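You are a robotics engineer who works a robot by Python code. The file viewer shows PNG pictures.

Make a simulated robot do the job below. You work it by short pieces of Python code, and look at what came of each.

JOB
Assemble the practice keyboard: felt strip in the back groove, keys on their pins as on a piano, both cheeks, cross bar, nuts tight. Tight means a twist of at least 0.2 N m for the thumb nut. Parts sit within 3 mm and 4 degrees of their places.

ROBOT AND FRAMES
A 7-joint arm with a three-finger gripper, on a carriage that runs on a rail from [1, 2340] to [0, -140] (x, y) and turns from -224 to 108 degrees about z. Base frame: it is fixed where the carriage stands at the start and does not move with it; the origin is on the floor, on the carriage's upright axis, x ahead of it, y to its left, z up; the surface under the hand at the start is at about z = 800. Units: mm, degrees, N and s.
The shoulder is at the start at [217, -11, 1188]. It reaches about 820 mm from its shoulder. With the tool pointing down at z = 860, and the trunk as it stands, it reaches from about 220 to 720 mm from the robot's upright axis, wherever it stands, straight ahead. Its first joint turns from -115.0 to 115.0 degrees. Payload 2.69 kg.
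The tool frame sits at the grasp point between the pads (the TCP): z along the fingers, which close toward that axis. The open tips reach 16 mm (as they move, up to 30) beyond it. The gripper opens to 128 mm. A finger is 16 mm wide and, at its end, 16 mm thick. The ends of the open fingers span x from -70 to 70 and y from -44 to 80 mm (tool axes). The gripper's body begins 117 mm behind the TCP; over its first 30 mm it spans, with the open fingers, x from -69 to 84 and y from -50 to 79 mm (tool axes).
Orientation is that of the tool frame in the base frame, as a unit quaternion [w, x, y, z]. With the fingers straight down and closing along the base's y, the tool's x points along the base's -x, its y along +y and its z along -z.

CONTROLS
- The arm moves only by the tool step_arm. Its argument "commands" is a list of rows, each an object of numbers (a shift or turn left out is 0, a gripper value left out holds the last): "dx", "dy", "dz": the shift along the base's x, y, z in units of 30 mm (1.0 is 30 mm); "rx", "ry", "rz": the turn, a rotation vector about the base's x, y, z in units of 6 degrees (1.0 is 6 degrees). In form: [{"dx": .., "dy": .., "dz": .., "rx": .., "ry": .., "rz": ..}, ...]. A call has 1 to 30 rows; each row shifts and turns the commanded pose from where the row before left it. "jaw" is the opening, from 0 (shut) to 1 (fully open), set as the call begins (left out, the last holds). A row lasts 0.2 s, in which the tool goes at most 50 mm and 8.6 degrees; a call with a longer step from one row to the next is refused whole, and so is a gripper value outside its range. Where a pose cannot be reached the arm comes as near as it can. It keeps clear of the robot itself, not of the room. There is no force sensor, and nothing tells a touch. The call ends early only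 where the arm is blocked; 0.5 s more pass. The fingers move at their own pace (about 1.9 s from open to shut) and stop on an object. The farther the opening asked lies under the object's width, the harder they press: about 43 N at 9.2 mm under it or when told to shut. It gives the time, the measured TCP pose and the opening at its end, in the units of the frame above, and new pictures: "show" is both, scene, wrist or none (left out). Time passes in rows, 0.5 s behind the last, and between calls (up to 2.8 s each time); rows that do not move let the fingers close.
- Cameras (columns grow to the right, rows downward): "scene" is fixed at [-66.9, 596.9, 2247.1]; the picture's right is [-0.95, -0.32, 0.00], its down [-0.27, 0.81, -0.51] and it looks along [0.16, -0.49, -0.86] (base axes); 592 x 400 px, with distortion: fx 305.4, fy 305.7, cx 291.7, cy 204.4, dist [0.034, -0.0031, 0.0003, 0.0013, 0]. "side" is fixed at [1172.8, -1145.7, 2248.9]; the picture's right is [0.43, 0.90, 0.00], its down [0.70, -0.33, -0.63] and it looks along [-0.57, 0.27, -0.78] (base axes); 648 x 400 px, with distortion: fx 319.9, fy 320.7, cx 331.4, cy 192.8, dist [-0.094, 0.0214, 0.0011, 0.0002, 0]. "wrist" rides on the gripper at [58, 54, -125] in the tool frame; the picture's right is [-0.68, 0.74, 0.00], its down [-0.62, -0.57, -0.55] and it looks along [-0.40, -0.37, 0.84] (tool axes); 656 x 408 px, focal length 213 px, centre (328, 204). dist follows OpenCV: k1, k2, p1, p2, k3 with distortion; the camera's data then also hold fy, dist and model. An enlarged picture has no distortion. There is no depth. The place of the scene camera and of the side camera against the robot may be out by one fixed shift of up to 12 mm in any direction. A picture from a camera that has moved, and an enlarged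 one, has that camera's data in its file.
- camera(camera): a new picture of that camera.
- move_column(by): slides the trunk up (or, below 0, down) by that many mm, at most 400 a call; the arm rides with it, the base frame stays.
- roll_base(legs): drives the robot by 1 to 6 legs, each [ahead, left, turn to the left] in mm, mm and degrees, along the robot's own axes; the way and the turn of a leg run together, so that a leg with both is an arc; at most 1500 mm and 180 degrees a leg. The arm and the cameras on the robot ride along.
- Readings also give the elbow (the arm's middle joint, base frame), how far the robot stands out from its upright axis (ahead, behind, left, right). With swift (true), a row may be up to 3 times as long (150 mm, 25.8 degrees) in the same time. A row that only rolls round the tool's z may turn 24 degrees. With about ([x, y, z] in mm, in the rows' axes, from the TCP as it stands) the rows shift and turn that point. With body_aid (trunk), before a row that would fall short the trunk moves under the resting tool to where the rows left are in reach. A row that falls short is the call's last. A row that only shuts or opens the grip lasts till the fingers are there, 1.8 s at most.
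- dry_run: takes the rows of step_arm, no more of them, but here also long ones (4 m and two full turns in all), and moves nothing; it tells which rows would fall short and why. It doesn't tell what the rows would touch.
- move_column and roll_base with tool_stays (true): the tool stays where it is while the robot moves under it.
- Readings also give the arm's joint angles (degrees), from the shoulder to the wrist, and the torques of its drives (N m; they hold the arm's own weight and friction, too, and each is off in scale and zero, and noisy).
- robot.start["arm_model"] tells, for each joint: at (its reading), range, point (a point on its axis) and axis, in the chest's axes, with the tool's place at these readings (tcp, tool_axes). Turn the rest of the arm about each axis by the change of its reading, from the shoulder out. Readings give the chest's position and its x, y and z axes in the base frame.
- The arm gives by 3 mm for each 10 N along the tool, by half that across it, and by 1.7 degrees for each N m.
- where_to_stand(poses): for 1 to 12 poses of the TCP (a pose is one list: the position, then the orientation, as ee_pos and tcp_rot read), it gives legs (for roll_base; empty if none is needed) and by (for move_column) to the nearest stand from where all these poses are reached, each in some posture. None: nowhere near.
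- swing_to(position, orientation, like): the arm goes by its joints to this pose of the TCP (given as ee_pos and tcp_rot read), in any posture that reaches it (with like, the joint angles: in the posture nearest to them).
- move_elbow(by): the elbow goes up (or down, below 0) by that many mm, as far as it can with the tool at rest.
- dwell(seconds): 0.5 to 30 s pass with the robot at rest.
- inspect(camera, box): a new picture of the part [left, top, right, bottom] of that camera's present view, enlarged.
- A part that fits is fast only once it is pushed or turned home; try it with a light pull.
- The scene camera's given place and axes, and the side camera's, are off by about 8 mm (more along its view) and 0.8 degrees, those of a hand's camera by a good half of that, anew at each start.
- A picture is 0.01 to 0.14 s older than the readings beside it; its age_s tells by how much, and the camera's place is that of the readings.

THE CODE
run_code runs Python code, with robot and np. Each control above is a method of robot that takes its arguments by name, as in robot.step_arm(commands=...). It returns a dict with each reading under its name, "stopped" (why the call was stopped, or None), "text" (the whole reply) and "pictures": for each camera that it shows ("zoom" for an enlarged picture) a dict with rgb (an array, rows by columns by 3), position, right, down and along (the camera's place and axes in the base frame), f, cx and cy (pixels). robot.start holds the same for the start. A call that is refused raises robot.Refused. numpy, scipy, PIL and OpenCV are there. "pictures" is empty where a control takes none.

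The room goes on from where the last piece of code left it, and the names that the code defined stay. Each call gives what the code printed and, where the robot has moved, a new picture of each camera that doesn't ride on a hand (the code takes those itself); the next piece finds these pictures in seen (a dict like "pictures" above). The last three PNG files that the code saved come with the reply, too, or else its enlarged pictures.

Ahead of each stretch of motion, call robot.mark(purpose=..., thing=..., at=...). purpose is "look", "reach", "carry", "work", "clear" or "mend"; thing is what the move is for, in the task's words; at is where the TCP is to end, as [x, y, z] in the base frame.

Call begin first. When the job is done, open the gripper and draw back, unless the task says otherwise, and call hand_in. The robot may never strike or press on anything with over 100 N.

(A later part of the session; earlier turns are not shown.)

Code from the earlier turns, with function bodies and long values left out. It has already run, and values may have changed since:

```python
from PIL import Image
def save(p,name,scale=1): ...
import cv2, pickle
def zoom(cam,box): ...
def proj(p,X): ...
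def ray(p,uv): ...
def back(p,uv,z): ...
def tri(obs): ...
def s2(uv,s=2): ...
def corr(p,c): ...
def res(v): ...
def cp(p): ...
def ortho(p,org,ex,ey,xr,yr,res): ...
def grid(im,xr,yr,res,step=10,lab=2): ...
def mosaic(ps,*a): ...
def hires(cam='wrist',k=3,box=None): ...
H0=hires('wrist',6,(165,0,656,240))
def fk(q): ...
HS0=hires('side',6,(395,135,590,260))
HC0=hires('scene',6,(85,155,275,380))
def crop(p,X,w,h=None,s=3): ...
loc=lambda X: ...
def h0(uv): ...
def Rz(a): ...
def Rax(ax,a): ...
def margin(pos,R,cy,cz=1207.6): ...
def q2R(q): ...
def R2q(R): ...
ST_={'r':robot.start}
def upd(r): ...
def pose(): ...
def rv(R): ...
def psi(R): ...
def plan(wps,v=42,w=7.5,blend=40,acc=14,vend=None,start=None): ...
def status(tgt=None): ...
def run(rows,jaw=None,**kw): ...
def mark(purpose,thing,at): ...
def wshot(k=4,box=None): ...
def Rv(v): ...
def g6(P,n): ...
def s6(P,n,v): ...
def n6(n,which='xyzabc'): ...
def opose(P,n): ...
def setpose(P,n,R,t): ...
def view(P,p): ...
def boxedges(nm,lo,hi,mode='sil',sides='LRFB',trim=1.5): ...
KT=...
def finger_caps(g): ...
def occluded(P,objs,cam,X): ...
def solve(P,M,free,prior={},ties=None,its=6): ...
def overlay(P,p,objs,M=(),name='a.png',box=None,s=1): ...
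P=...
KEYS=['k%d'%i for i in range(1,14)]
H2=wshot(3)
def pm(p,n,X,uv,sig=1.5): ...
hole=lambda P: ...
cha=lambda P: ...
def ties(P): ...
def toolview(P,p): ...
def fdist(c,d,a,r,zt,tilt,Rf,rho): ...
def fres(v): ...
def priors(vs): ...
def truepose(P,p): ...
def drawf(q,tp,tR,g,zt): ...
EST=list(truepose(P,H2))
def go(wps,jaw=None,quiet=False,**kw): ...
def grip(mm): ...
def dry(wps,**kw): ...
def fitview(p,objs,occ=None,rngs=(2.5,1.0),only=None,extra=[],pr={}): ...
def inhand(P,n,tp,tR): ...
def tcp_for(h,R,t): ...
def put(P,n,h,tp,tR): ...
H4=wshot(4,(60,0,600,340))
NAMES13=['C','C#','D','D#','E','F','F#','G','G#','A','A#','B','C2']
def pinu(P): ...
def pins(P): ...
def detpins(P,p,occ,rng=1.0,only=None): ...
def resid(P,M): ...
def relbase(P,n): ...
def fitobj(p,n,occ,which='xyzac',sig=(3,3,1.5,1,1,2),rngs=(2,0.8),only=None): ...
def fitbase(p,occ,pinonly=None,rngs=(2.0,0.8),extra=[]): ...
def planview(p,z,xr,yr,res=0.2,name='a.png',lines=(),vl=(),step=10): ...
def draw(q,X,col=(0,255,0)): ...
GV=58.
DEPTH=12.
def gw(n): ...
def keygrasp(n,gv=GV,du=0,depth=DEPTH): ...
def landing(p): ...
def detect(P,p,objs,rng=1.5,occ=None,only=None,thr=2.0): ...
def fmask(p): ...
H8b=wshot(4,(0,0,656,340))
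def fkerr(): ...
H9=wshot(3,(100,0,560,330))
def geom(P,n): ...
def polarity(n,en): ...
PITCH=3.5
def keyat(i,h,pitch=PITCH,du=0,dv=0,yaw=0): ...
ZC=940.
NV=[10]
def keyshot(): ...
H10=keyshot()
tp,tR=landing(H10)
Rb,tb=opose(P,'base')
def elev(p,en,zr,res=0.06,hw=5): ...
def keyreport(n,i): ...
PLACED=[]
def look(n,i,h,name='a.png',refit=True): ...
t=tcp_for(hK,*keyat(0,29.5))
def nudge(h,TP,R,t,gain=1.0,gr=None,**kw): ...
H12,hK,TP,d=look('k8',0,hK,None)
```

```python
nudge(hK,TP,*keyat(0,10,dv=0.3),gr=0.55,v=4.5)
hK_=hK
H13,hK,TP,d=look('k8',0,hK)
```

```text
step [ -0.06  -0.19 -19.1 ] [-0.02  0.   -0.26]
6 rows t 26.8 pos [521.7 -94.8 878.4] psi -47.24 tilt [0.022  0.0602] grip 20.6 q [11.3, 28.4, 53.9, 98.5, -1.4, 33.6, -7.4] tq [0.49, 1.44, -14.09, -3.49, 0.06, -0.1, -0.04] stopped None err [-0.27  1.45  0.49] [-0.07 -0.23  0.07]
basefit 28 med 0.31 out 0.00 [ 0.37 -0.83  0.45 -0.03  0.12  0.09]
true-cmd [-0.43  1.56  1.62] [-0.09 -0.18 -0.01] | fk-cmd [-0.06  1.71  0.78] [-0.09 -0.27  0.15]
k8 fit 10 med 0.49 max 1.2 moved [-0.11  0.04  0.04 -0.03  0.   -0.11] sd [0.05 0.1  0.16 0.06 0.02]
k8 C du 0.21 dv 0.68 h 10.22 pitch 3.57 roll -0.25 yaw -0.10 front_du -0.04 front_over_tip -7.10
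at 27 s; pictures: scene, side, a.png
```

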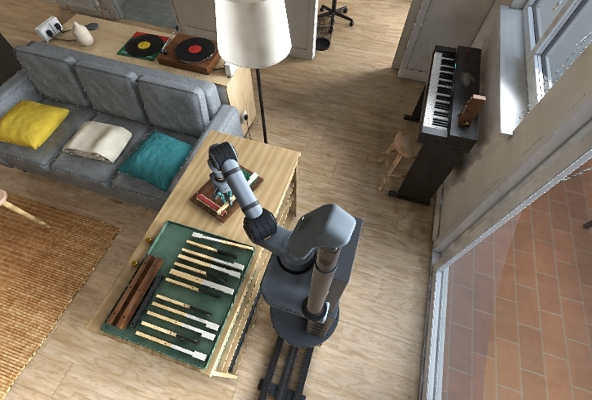

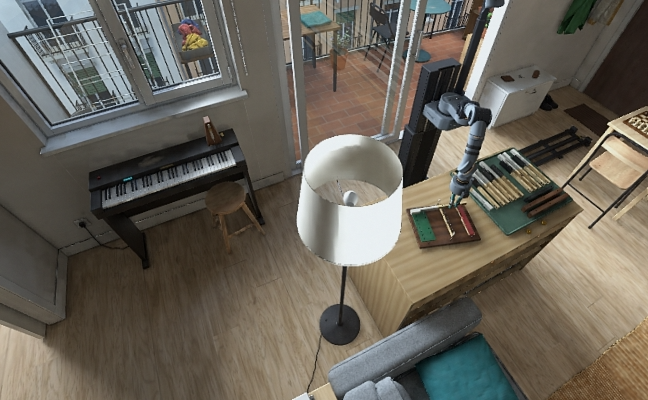

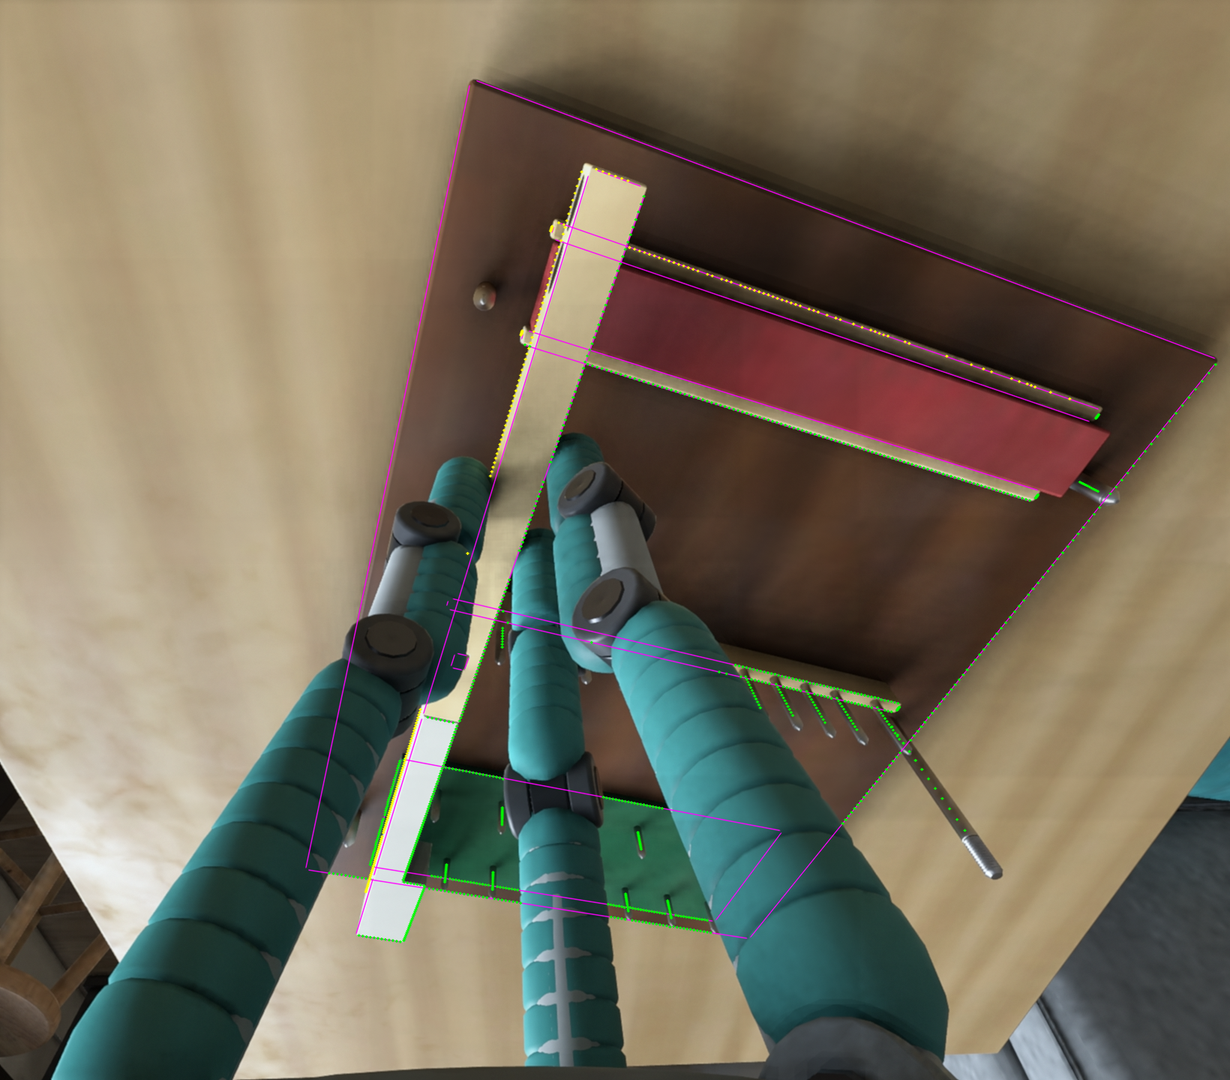

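```python
REST=-0.8
def settled(n,i,name='a.png'):
    p=keyshot();setpose(P,n,*keyat(i,0,REST));occ=['base','felt',n]+[k for k in PLACED if k!=n]
    M=fitbase(p,occ);TP=landing(p)
    Mk=fitobj(p,n,[k for k in occ if k not in('base','felt')],'xyzac',sig=(0.7,1.2,1.5,1,0.4,0.5),rngs=(2.0,1.0,0.6));d=keyreport(n,i)
    if name:overlay(P,p,['base',n],M+Mk,name,s=0.75)
    return p,TP,d
mark('clear','key C',EST[0]+[0,0,40])
grip(31)
H14,TP,d=settled('k8',0)
def fixedview(name='b.png',w=(440,330),X=None,s=2):
    Rb,tb=opose(P,'base');X=tb+[0,0,30] if X is None else X
    a=hires('side',6,(400,192,490,256));b=hires('scene',6,(178,158,272,226))
    ia=crop(view(P,a),X,w[0],w[1],s);ib=crop(view(P,b),X,w[0],w[1],s)
    Image.fromarray(np.hstack([ia['rgb'],ib['rgb']])).save(name);return a,b
fixedview();
```

```text
t 27.4 pos [522.  -94.9 879.9] psi -47.28 tilt [0.021  0.0629] grip 31.4 q [11.4, 28.1, 54.0, 98.1, -1.6, 34.1, -7.3] tq [0.87, 1.61, -13.59, -2.71, 0.07, 0.04, -0.05] stopped None err [0.03 1.35 1.99] [ 0.08 -0.17  0.03]
basefit 29 med 0.26 out 0.00 [ 0.64 -0.7   0.04 -0.01  0.03 -0.02]
true-cmd [1.   1.33 1.41] [ 0.07 -0.12 -0.03] | fk-cmd [1.21 2.18 1.09] [ 0.01 -0.17  0.2 ]
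k8 fit 13 med 0.42 max 1.5 moved [ 0.44  0.74  0.5   0.88  0.   -0.3 ] sd [0.04 0.07 0.14 0.06 0.03]
k8 C du 0.20 dv 0.84 h 0.50 pitch 0.08 roll 0.00 yaw -0.30 front_du -0.60 front_over_tip -7.39
at 27 s; pictures: scene, side, a.png, b.png
```

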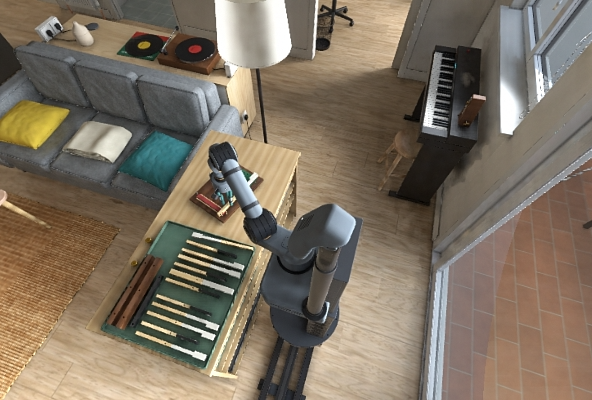

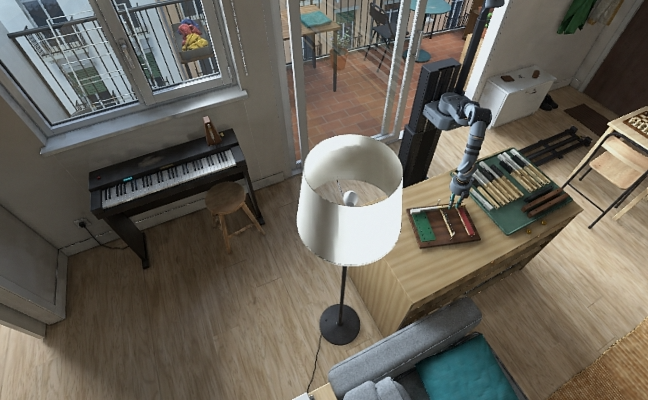

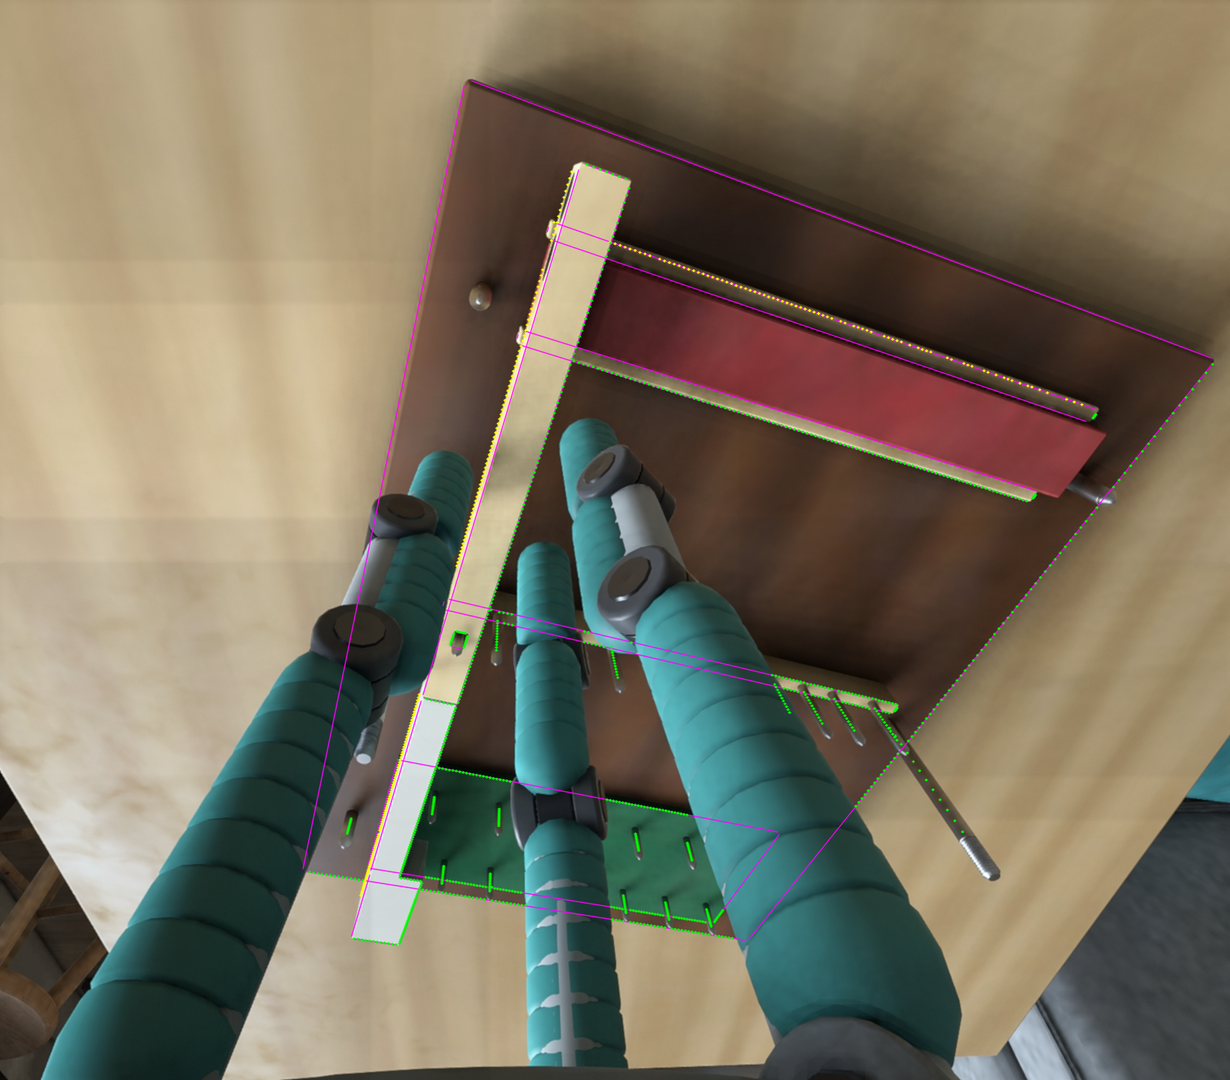

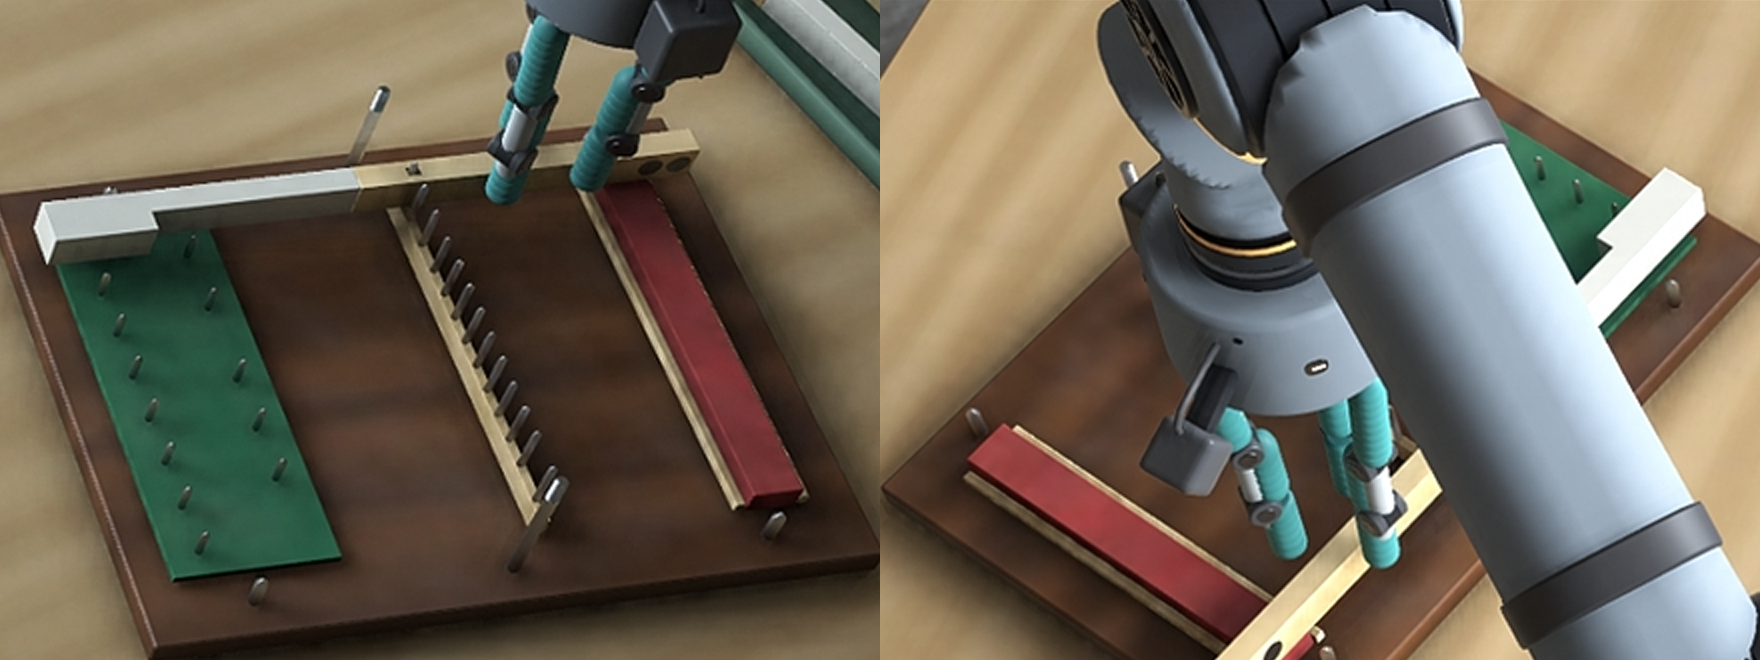

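```python
PLACED=['k8'];SLOT={'k8':0};REST=0.05;H0_=0.45
INTRAY=[k for k in KEYS if k!='k8']
BT=[np.array([-0.7,1.2,0.0])];BB=[np.array([0.1,1.2,1.3])];BRr=[np.array([-0.08,0.0,-0.1])]
def bias(L): return np.mean(L[-8:],0)
src4=r'''
def fitbase(p,occ,pinonly=None,rngs=(2.0,0.8),held=None):
    prior={k:(0,0.7 if i<3 else 0.1) for i,k in enumerate(n6(p['id']))};fr=n6(p['id'])
    ks=[k for k in PLACED if k!=held and k in occ]
    for k in ks:
        for nm,s in zip(n6(k,'xyc'),(0.3,0.3,0.12)):prior[nm]=(P[nm],s);fr.append(nm)
    ok=lambda n,en:not(en.startswith('hole') or en.startswith('rid') or en.startswith('blk'))
    for j,rng in enumerate(rngs):
        M=detect(P,p,['base'],rng,occ=occ)+detpins(P,p,occ,min(rng,1.4),pinonly)
        if ks and (j>0 or len(ks)>7): M+=detect(P,p,ks,min(rng,0.9),occ=occ,only=ok)
        r,sd=solve(P,M,fr,prior)
    print('basefit',len(M),'med %.2f out %.2f'%(np.median(abs(r)),np.mean(abs(r)>3)),g6(P,p['id']).round(2),'sd',np.round([sd[k] for k in n6(p['id'])],2))
    return M
def keyonly(n,low):
    return lambda n_,en:not(en.startswith('rid') or en.startswith('blk') or (low and en in('woodL','tailL','headL')))
def look(n,i,h,name='a.png',low=False,log=True):
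    p=keyshot();put(P,n,h,EST[0]+bias(BB),EST[1]);occ=['base','felt',n]+PLACED
    M=fitbase(p,occ,held=n);tp,tR=landing(p);put(P,n,h,tp,tR)
    if log:BB.append(tp-EST[0]);BRr.append(rv(tR@EST[1].T))
    Mk=fitobj(p,n,[n]+PLACED,'xyzac',sig=(0.7,0.7,0.4,0.3,1,0.6),rngs=(1.3,0.6),only=keyonly(n,low));d=keyreport(n,i)
    if name:overlay(P,p,['base',n],M+Mk,name,s=0.7)
    return p,inhand(P,n,tp,tR),(tp,tR),d
def settled(n,i,name='a.png'):
    p=keyshot();x=relbase(P,n);setpose(P,n,*keyat(i,H0_,REST,du=np.clip(x[0]-pinu(P)[i],-.3,.3),dv=0.3));occ=['base','felt',n]+[k for k in PLACED if k!=n]
    M=fitbase(p,occ,held=n);TP=landing(p)
    Mk=fitobj(p,n,[k for k in occ if k not in('base','felt')],'xyzac',sig=(0.7,1.2,1.5,1,0.4,0.5),rngs=(2.0,1.0,0.6),only=keyonly(n,i>0));d=keyreport(n,i)
    if name:overlay(P,p,['base',n],M+Mk,name,s=0.7)
    return p,TP,d
def pick(n,what,pre=None,du=0.8,gv=GV,depth=DEPTH,via=None,name='a.png',rise=45):
    g=keygrasp(n,gv,du,depth);gp=g[0]-bias(BT);mark('reach',what,g[0])
    wps=([(EST[0]+[0,0,rise],EST[1])] if rise else [])+(via or [])+[(np.r_[gp[:2],max(gp[2]+75,EST[0][2]+rise-10)],g[1]),(gp,g[1])]
    go(wps,jaw=None if pre is None else pre/128.1,blend=30,vend=5)
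    if ST_['r']['stopped']:return
    grip(gw(n)-7);print('expected grip %.1f'%(gw(n)-1))
    p=wshot(3,(110,10,560,380));p['id']='v%d'%NV[0];NV[0]+=1
    oth=[k for k in INTRAY if k!=n]
    M,r,sd=fitview(p,oth+['bar'],occ=INTRAY+['bar'],only=lambda n,en:not en.startswith('rid'),rngs=(2.0,0.8));tp,tR=landing(p);BT.append(tp-EST[0])
    w=(P['w'+KT[n]]+16)/1.5/4;R,t=opose(P,n);yaw=psi(tR)+30;Rk=Rz(yaw);along=(t-tp)@Rk[:,1]
    s6(P,n,[*(tp+Rk@[-w,along,0])[:2],P['tz'],0,0,yaw])
    Mk=fitobj(p,n,INTRAY,'xyc',only=keyonly(n,False));h=inhand(P,n,tp,tR);print('in hand',h[1].round(2),(Rk.T@(opose(P,n)[1]-tp)).round(2))
    overlay(P,p,[n],Mk,name,s=0.7);INTRAY.remove(n);return h
def aim(h,TP,R,t,gain=0.5):
    want=tcp_for(h,R,t)
    e=bias(BB)+gain*((TP[0]-EST[0])-bias(BB)) if TP else bias(BB);er=bias(BRr)+(gain*(rv(TP[1]@EST[1].T)-bias(BRr)) if TP else 0)
    return want[0]-e,Rv(-er)@want[1]
def carry(n,i,h,what,du=0.6,dv=0.0,name='b.png',via=None):
    hov=aim(h,None,*keyat(i,31.2,0.5,du=du,dv=dv));mark('carry',what,tcp_for(h,*keyat(i,10.5))[0])
    wps=[(np.r_[EST[0][:2],ZC-25],EST[1])]+(via or [])+[(np.r_[hov[0][:2],ZC+8],hov[1]),hov]
    go(wps,blend=[35]+[40]*len(via or [])+[22],vend=5)
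    return look(n,i,h,name)
'''
exec(src4)
hK=pick('k5','key C sharp')
```

```text
18 rows t 31.4 pos [553.9 278.2 844. ] psi -120.00 tilt [ 0.002  -0.0035] grip 31.4 q [-38.5, 36.8, 57.0, 104.0, -5.8, 21.7, 116.5] tq [-0.06, 1.72, -12.81, -2.04, 0.04, -0.07, 0.05] stopped None err [ 0.43 -0.21 -1.27] [-0.2  -0.11 -0.06]
t 32.6 pos [553.6 278.5 843.7] psi -120.10 tilt [ 0.002  -0.0035] grip 20.9 q [-38.5, 36.8, 57.1, 104.0, -5.8, 21.6, 116.5] tq [0.37, 1.58, -13.08, -2.21, -0.06, -0.03, 0.0] stopped None err [ 0.13  0.09 -1.57] [-0.2  -0.11 -0.16]
expected grip 21.1
fit 57 med 0.28 out 0.00 [ 0.56 -0.13 -0.59  0.01 -0.07  0.07]
true-cmd [-0.71 -0.24 -1.  ] [-0.09 -0.21 -0.15] | fk-cmd [-0.69 -0.47 -0.34] [-0.11 -0.23  0.03]
k5 fit 5 med 0.09 max 0.9 moved [-0.07 -0.08  0.    0.    0.    0.15] sd [0.1  0.1  0.07]
in hand [-25.   -52.78  36.2 ] [ -4.68 -58.08 -36.42]
at 33 s; pictures: scene, side, a.png
```

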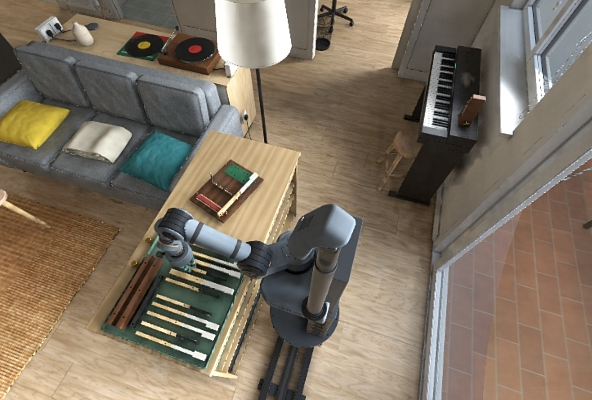

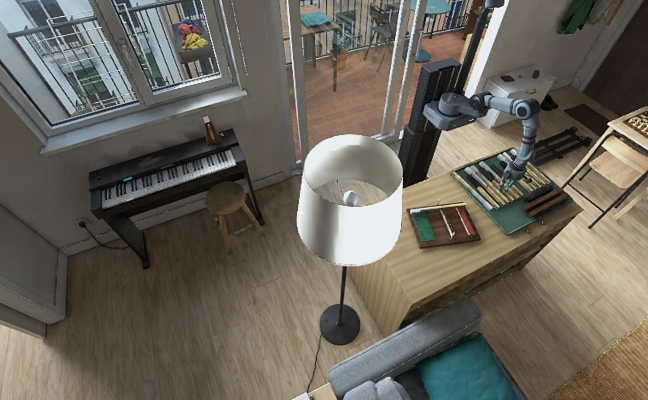

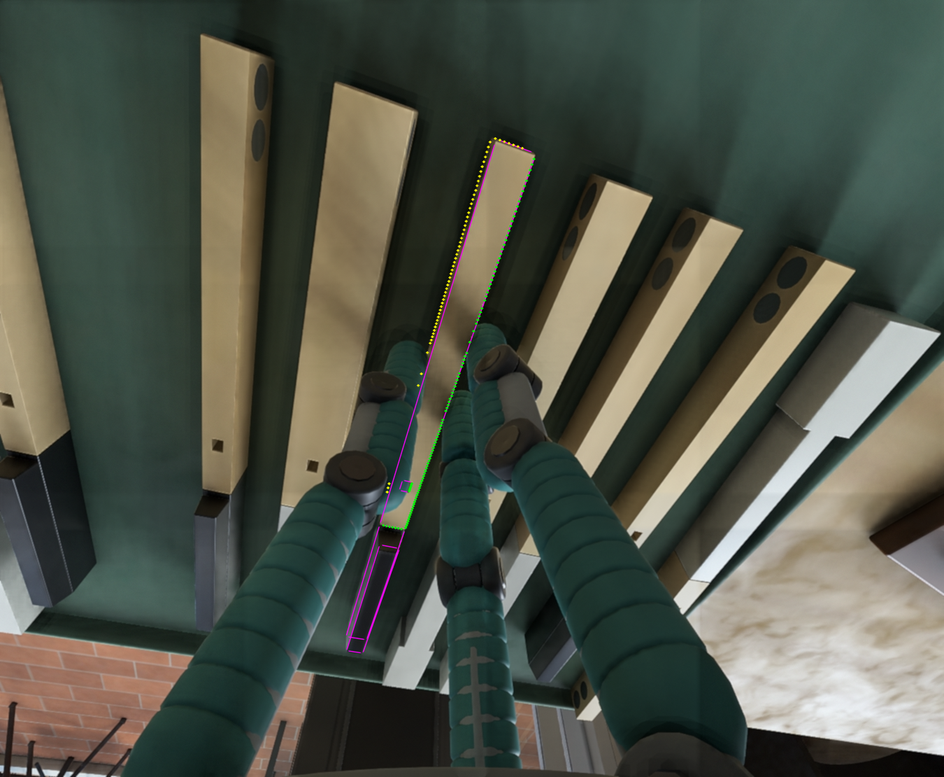

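```python
H,hK,TP,d=carry('k5',1,hK,'key C sharp',dv=0.6)
```

```text
18 rows t 36.5 pos [535.3 -96.1 894.7] psi -47.28 tilt [0.0048 0.011 ] grip 20.2 q [9.9, 27.2, 52.3, 96.0, -8.4, 37.0, -0.4] tq [0.06, 1.87, -14.02, -3.19, 0.06, -0.04, 0.04] stopped None err [ 0.11  1.82 -0.47] [-0.1   0.02  0.1 ]
basefit 30 med 0.20 out 0.00 [ 0.13 -0.95  0.85  0.05 -0.02  0.04] sd [0.16 0.09 0.18 0.04 0.04 0.04]
true-cmd [1.1  1.09 0.28] [-0.09  0.1   0.07] | fk-cmd [0.43 1.57 0.4 ] [-0.16  0.1   0.26]
k5 fit 4 med 0.12 max 0.6 moved [-0.12  0.02 -0.07 -0.08  0.   -0.06] sd [0.11 0.11 0.15 0.28 0.08]
k5 C# du 1.57 dv 0.73 h 30.16 pitch 0.37 roll 0.09 yaw 0.11 front_du 1.78 front_over_tip 21.77
at 37 s; pictures: scene, side, b.png
```

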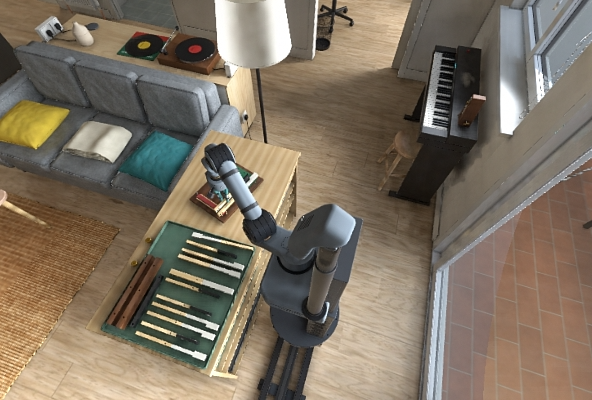

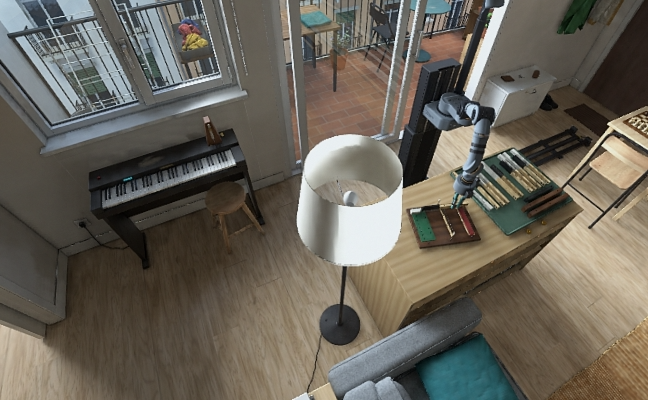

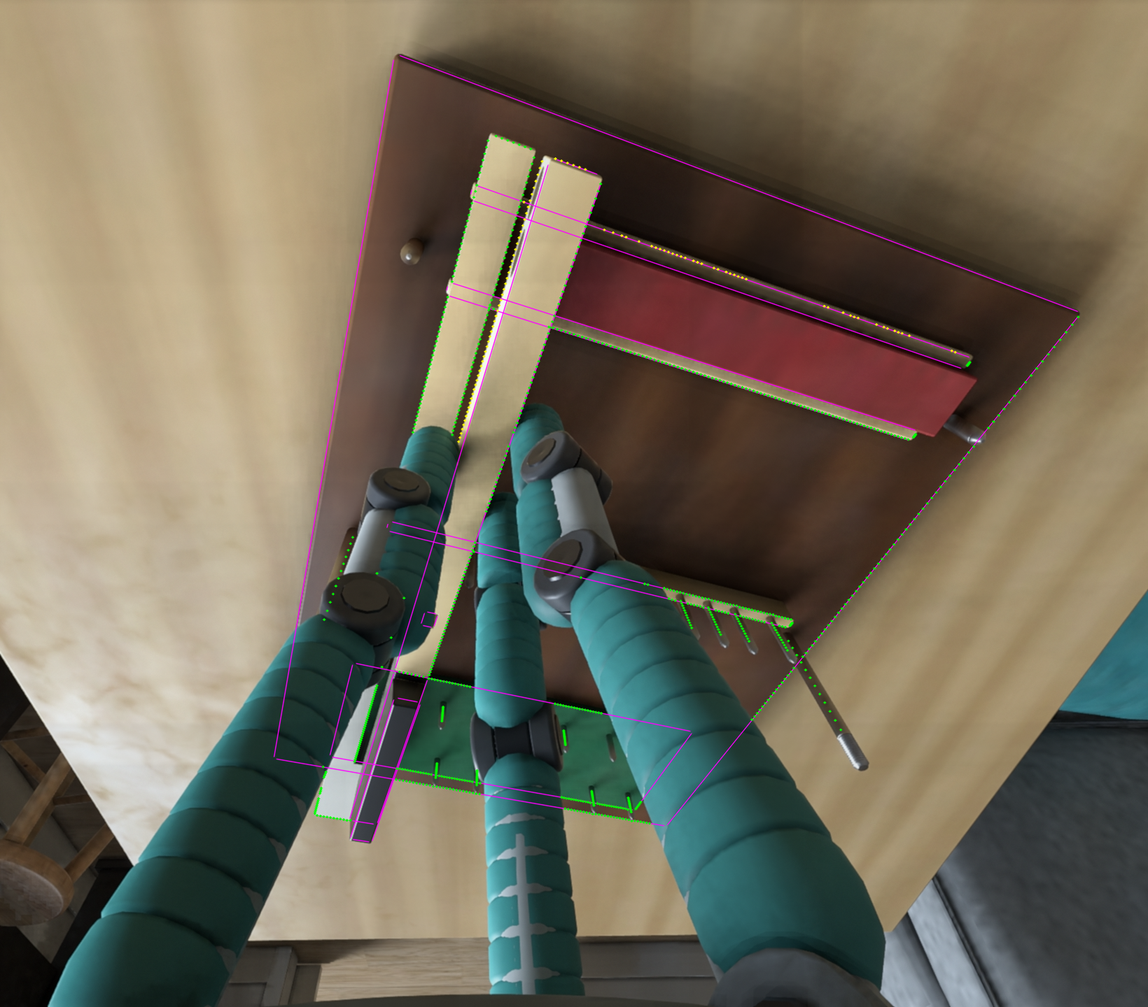

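```python
def enter(n,i,h,TP,d,dv=0.0,yaw=0.0,name='a.png',gain=0.5):
    a=aim(h,TP,*keyat(i,min(d['h'],29.6),0.5,dv=dv,yaw=yaw),gain);b=aim(h,TP,*keyat(i,23.6,0.5,dv=dv,yaw=yaw),gain)
    rows=plan([a],start=tuple(EST),v=3,acc=5)+plan([b],start=a,v=2.5,acc=3)
    run(rows);EST[:]=b;status(b)
    return look(n,i,h,name)
def seat(n,i,h,TP,d,dv=0.0,yaw=0.0,name='b.png',gain=0.5,hh=10.5):
    a=aim(h,TP,*keyat(i,21,PITCH*0.8,dv=dv,yaw=yaw),gain);b=aim(h,TP,*keyat(i,hh,PITCH,dv=dv,yaw=yaw),gain)
    go([a,b],v=4,w=1.0,acc=3,blend=3)
    return look(n,i,h,name,low=True,log=False)
H,hK,TP,d=enter('k5',1,hK,TP,d,dv=0.6)
```

```text
t 37.6 pos [534.1 -96.6 888.8] psi -47.28 tilt [0.004  0.0092] grip 20.2 q [9.8, 27.4, 53.1, 96.1, -8.1, 36.0, -0.3] tq [0.37, 1.53, -13.87, -3.35, 0.03, -0.04, 0.04] stopped None err [0.18 1.11 0.31] [-0.3   0.17  0.16]
basefit 27 med 0.20 out 0.00 [ 0.51 -0.74  1.29  0.03 -0.01 -0.08] sd [0.17 0.1  0.18 0.04 0.04 0.04]
true-cmd [0.81 0.99 1.1 ] [-0.2   0.19  0.13] | fk-cmd [0.51 1.69 1.22] [-0.22  0.23  0.36]
k5 fit 4 med 0.12 max 0.5 moved [-0.   -0.01 -0.02 -0.09  0.   -0.02] sd [0.11 0.11 0.15 0.28 0.08]
k5 C# du 0.06 dv 0.36 h 24.29 pitch 0.27 roll 0.08 yaw 0.08 front_du 0.22 front_over_tip 16.10
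at 38 s; pictures: scene, side, a.png
```

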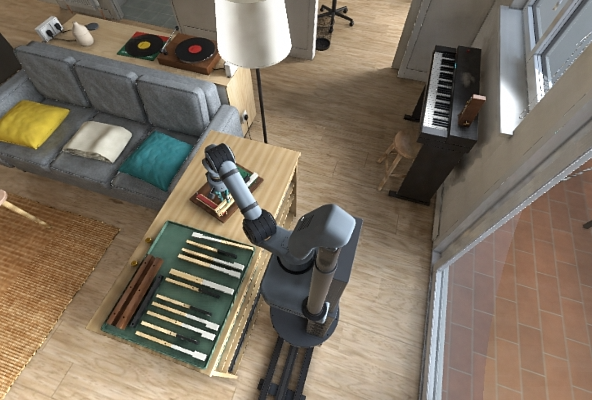

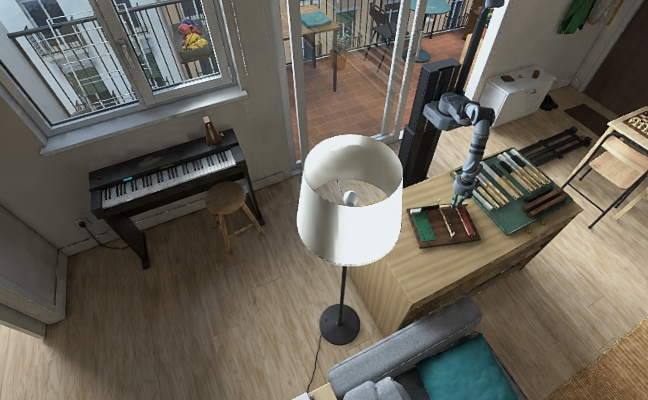

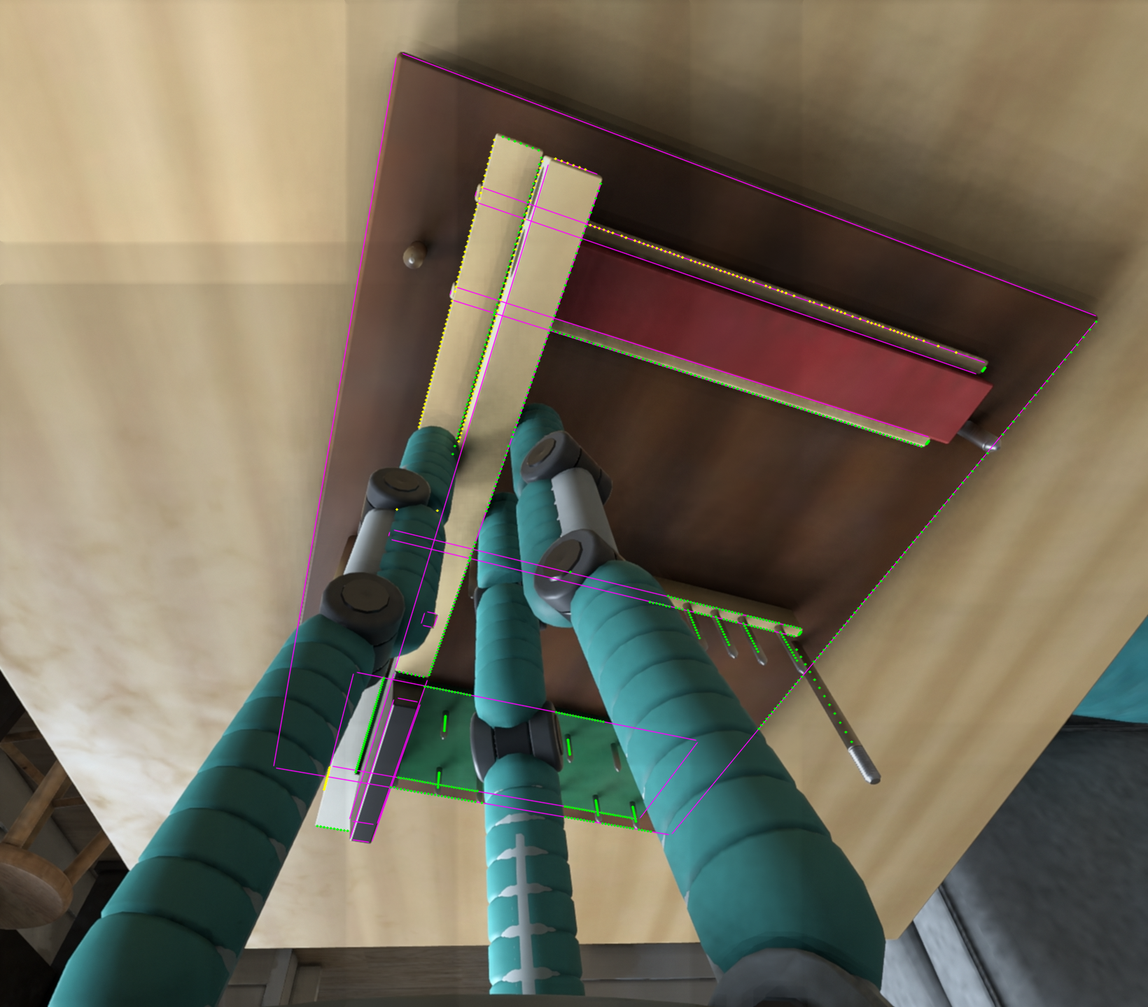

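```python
BL_=['k2','k7','k9','k12']
sv=g6(P,'k5');s6(P,'k5',[494.76,285.1,P['tz'],0,0,-89.93])
for rng in(1.5,0.7):
    Mr=sum([detect(P,p,BL_,rng,occ=[k for k in KEYS if k!='k8'],only=lambda n,en:en.startswith('rid')) for p in(HC0,H8b,H9,H2,H4)],[])
    r,sd=solve(P,Mr,['bt','bh','bf']);print(len(Mr),np.median(abs(r)),[round(P[k],2) for k in('bt','bh','bf')],sd)
s6(P,'k5',sv)
H,hK,TP,d=seat('k5',1,hK,TP,d,dv=0.9,yaw=-0.03)
```

```text
38 1.3190572773625304 [4.62, 11.86, 123.3] {'bt': np.float64(0.028956063169541447), 'bh': np.float64(0.031628440856092774), 'bf': np.float64(0.10525732809537669)}
39 1.100366606502368 [4.5, 11.95, 123.21] {'bt': np.float64(0.02716300585404731), 'bh': np.float64(0.02924037900802685), 'bf': np.float64(0.10408706423442009)}
6 rows t 39.3 pos [531.8 -97.6 879.2] psi -47.13 tilt [0.0288 0.0659] grip 20.6 q [12.1, 26.9, 55.0, 95.0, -1.9, 36.3, -7.6] tq [0.5, 1.4, -14.12, -3.34, 0.0, -0.07, -0.06] stopped None err [-1.7   1.73  1.19] [-0.07 -0.28  0.33]
basefit 29 med 0.27 out 0.00 [ 0.7  -0.91 -0.17 -0.08  0.3  -0.11] sd [0.15 0.08 0.17 0.04 0.05 0.04]
true-cmd [0.66 0.46 1.01] [-0.15  0.1   0.16] | fk-cmd [0.5  0.85 1.9 ] [-0.19 -0.21  0.43]
k5 fit 3 med 0.00 max 0.1 moved [-0.02  0.02 -0.   -0.    0.   -0.01] sd [0.12 0.1  0.16 0.3  0.09]
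k5 C# du 0.18 dv 0.34 h 10.49 pitch 3.52 roll -0.03 yaw 0.05 front_du 0.26 front_over_tip -3.84
at 39 s; pictures: scene, side, b.png
```

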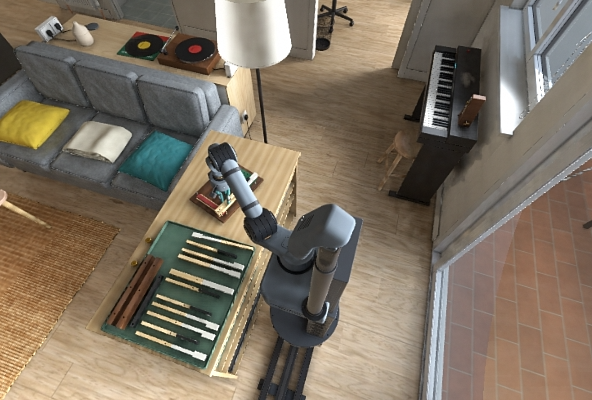

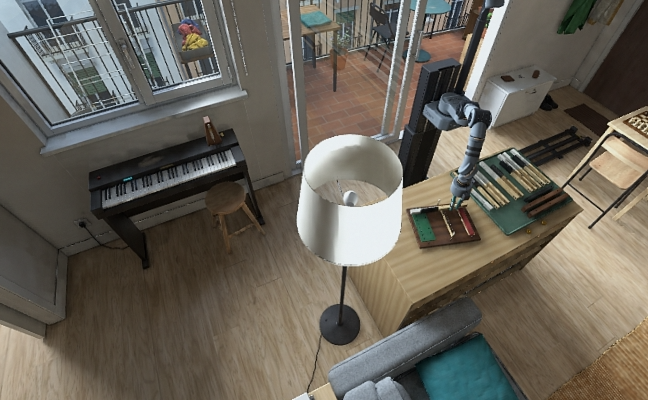

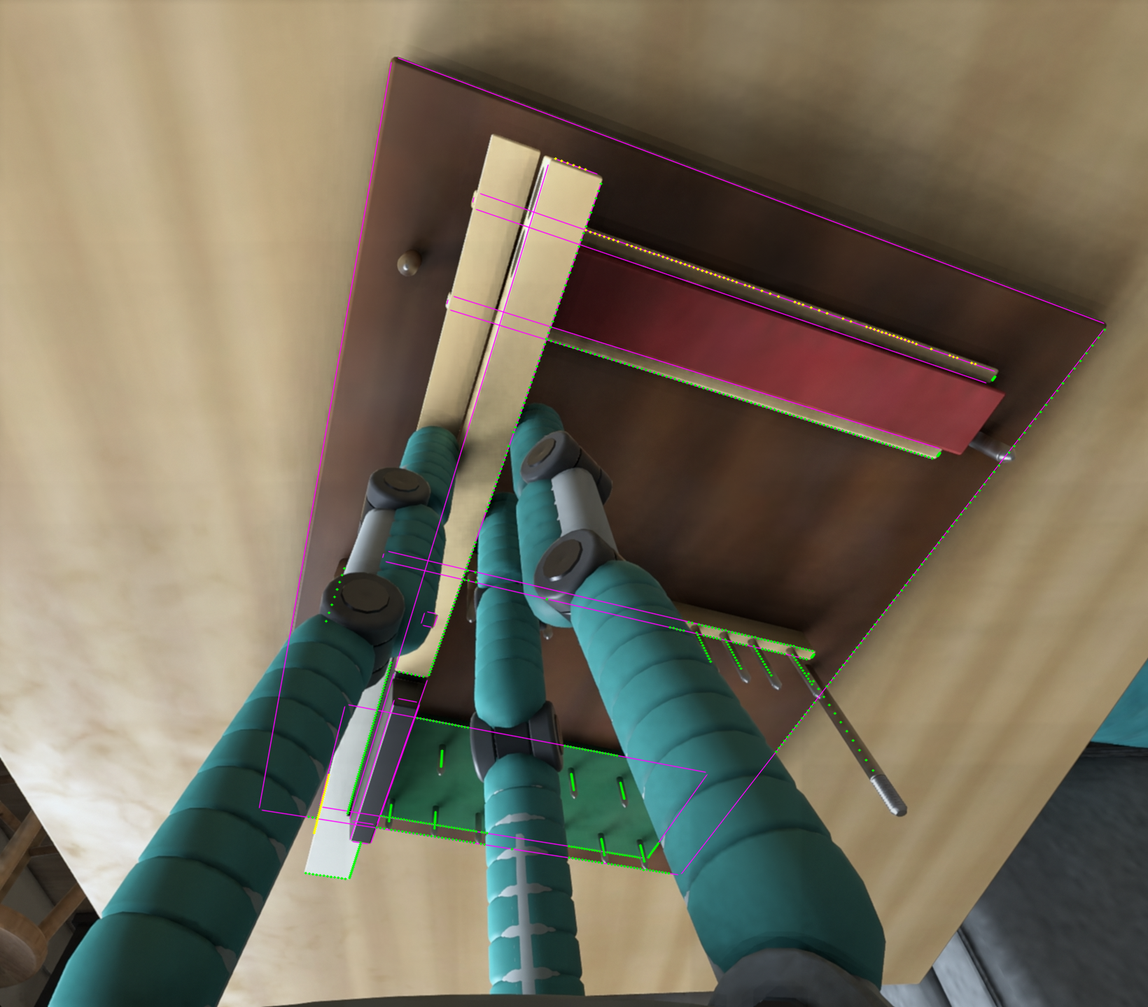

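```python
def sideview(X,w=260,h=130,s=5,box=(400,192,490,256)):
    a=hires('side',6,box);return crop(view(P,a),X,w,h,s)
Rb,tb=opose(P,'base')
q=sideview(tb+Rb@[-70,-20,30],330,130,5)
def drawobj(q,n,col=(255,0,255)):
    R,t=opose(P,n)
    for en,(a,b,nn,z0,z1,mode) in geom(P,n)[0].items():
        X=np.array([R@[*a,z1]+t,R@[*b,z1]+t]);u=(proj(q,X)*16).astype(int);cv2.line(q['rgb'],tuple(map(int,u[0])),tuple(map(int,u[1])),col,1,cv2.LINE_AA,4)
raw=q['rgb'].copy();drawobj(q,'k8');drawobj(q,'k5',(0,255,0));Image.fromarray(np.vstack([raw,q['rgb']])).save('a.png')
keyreport('k8',0)
M=fitbase(H,['base','felt','k5','k8'],held='k8');landing(H)
overlay(P,H,['base','k8'],M,'b.png',(380,150,1000,1300),1.2)
```

```text
k8 C du 0.01 dv 0.87 h 0.50 pitch 0.08 roll -0.00 yaw -0.15 front_du -0.37 front_over_tip -7.39
basefit 26 med 0.24 out 0.00 [ 0.74 -0.91 -0.38 -0.11  0.26 -0.12] sd [0.12 0.08 0.17 0.04 0.05 0.03]
true-cmd [0.7  0.46 0.8 ] [-0.18  0.07  0.15] | fk-cmd [0.5  0.85 1.9 ] [-0.19 -0.21  0.43]
at 39 s; pictures: a.png, b.png
```

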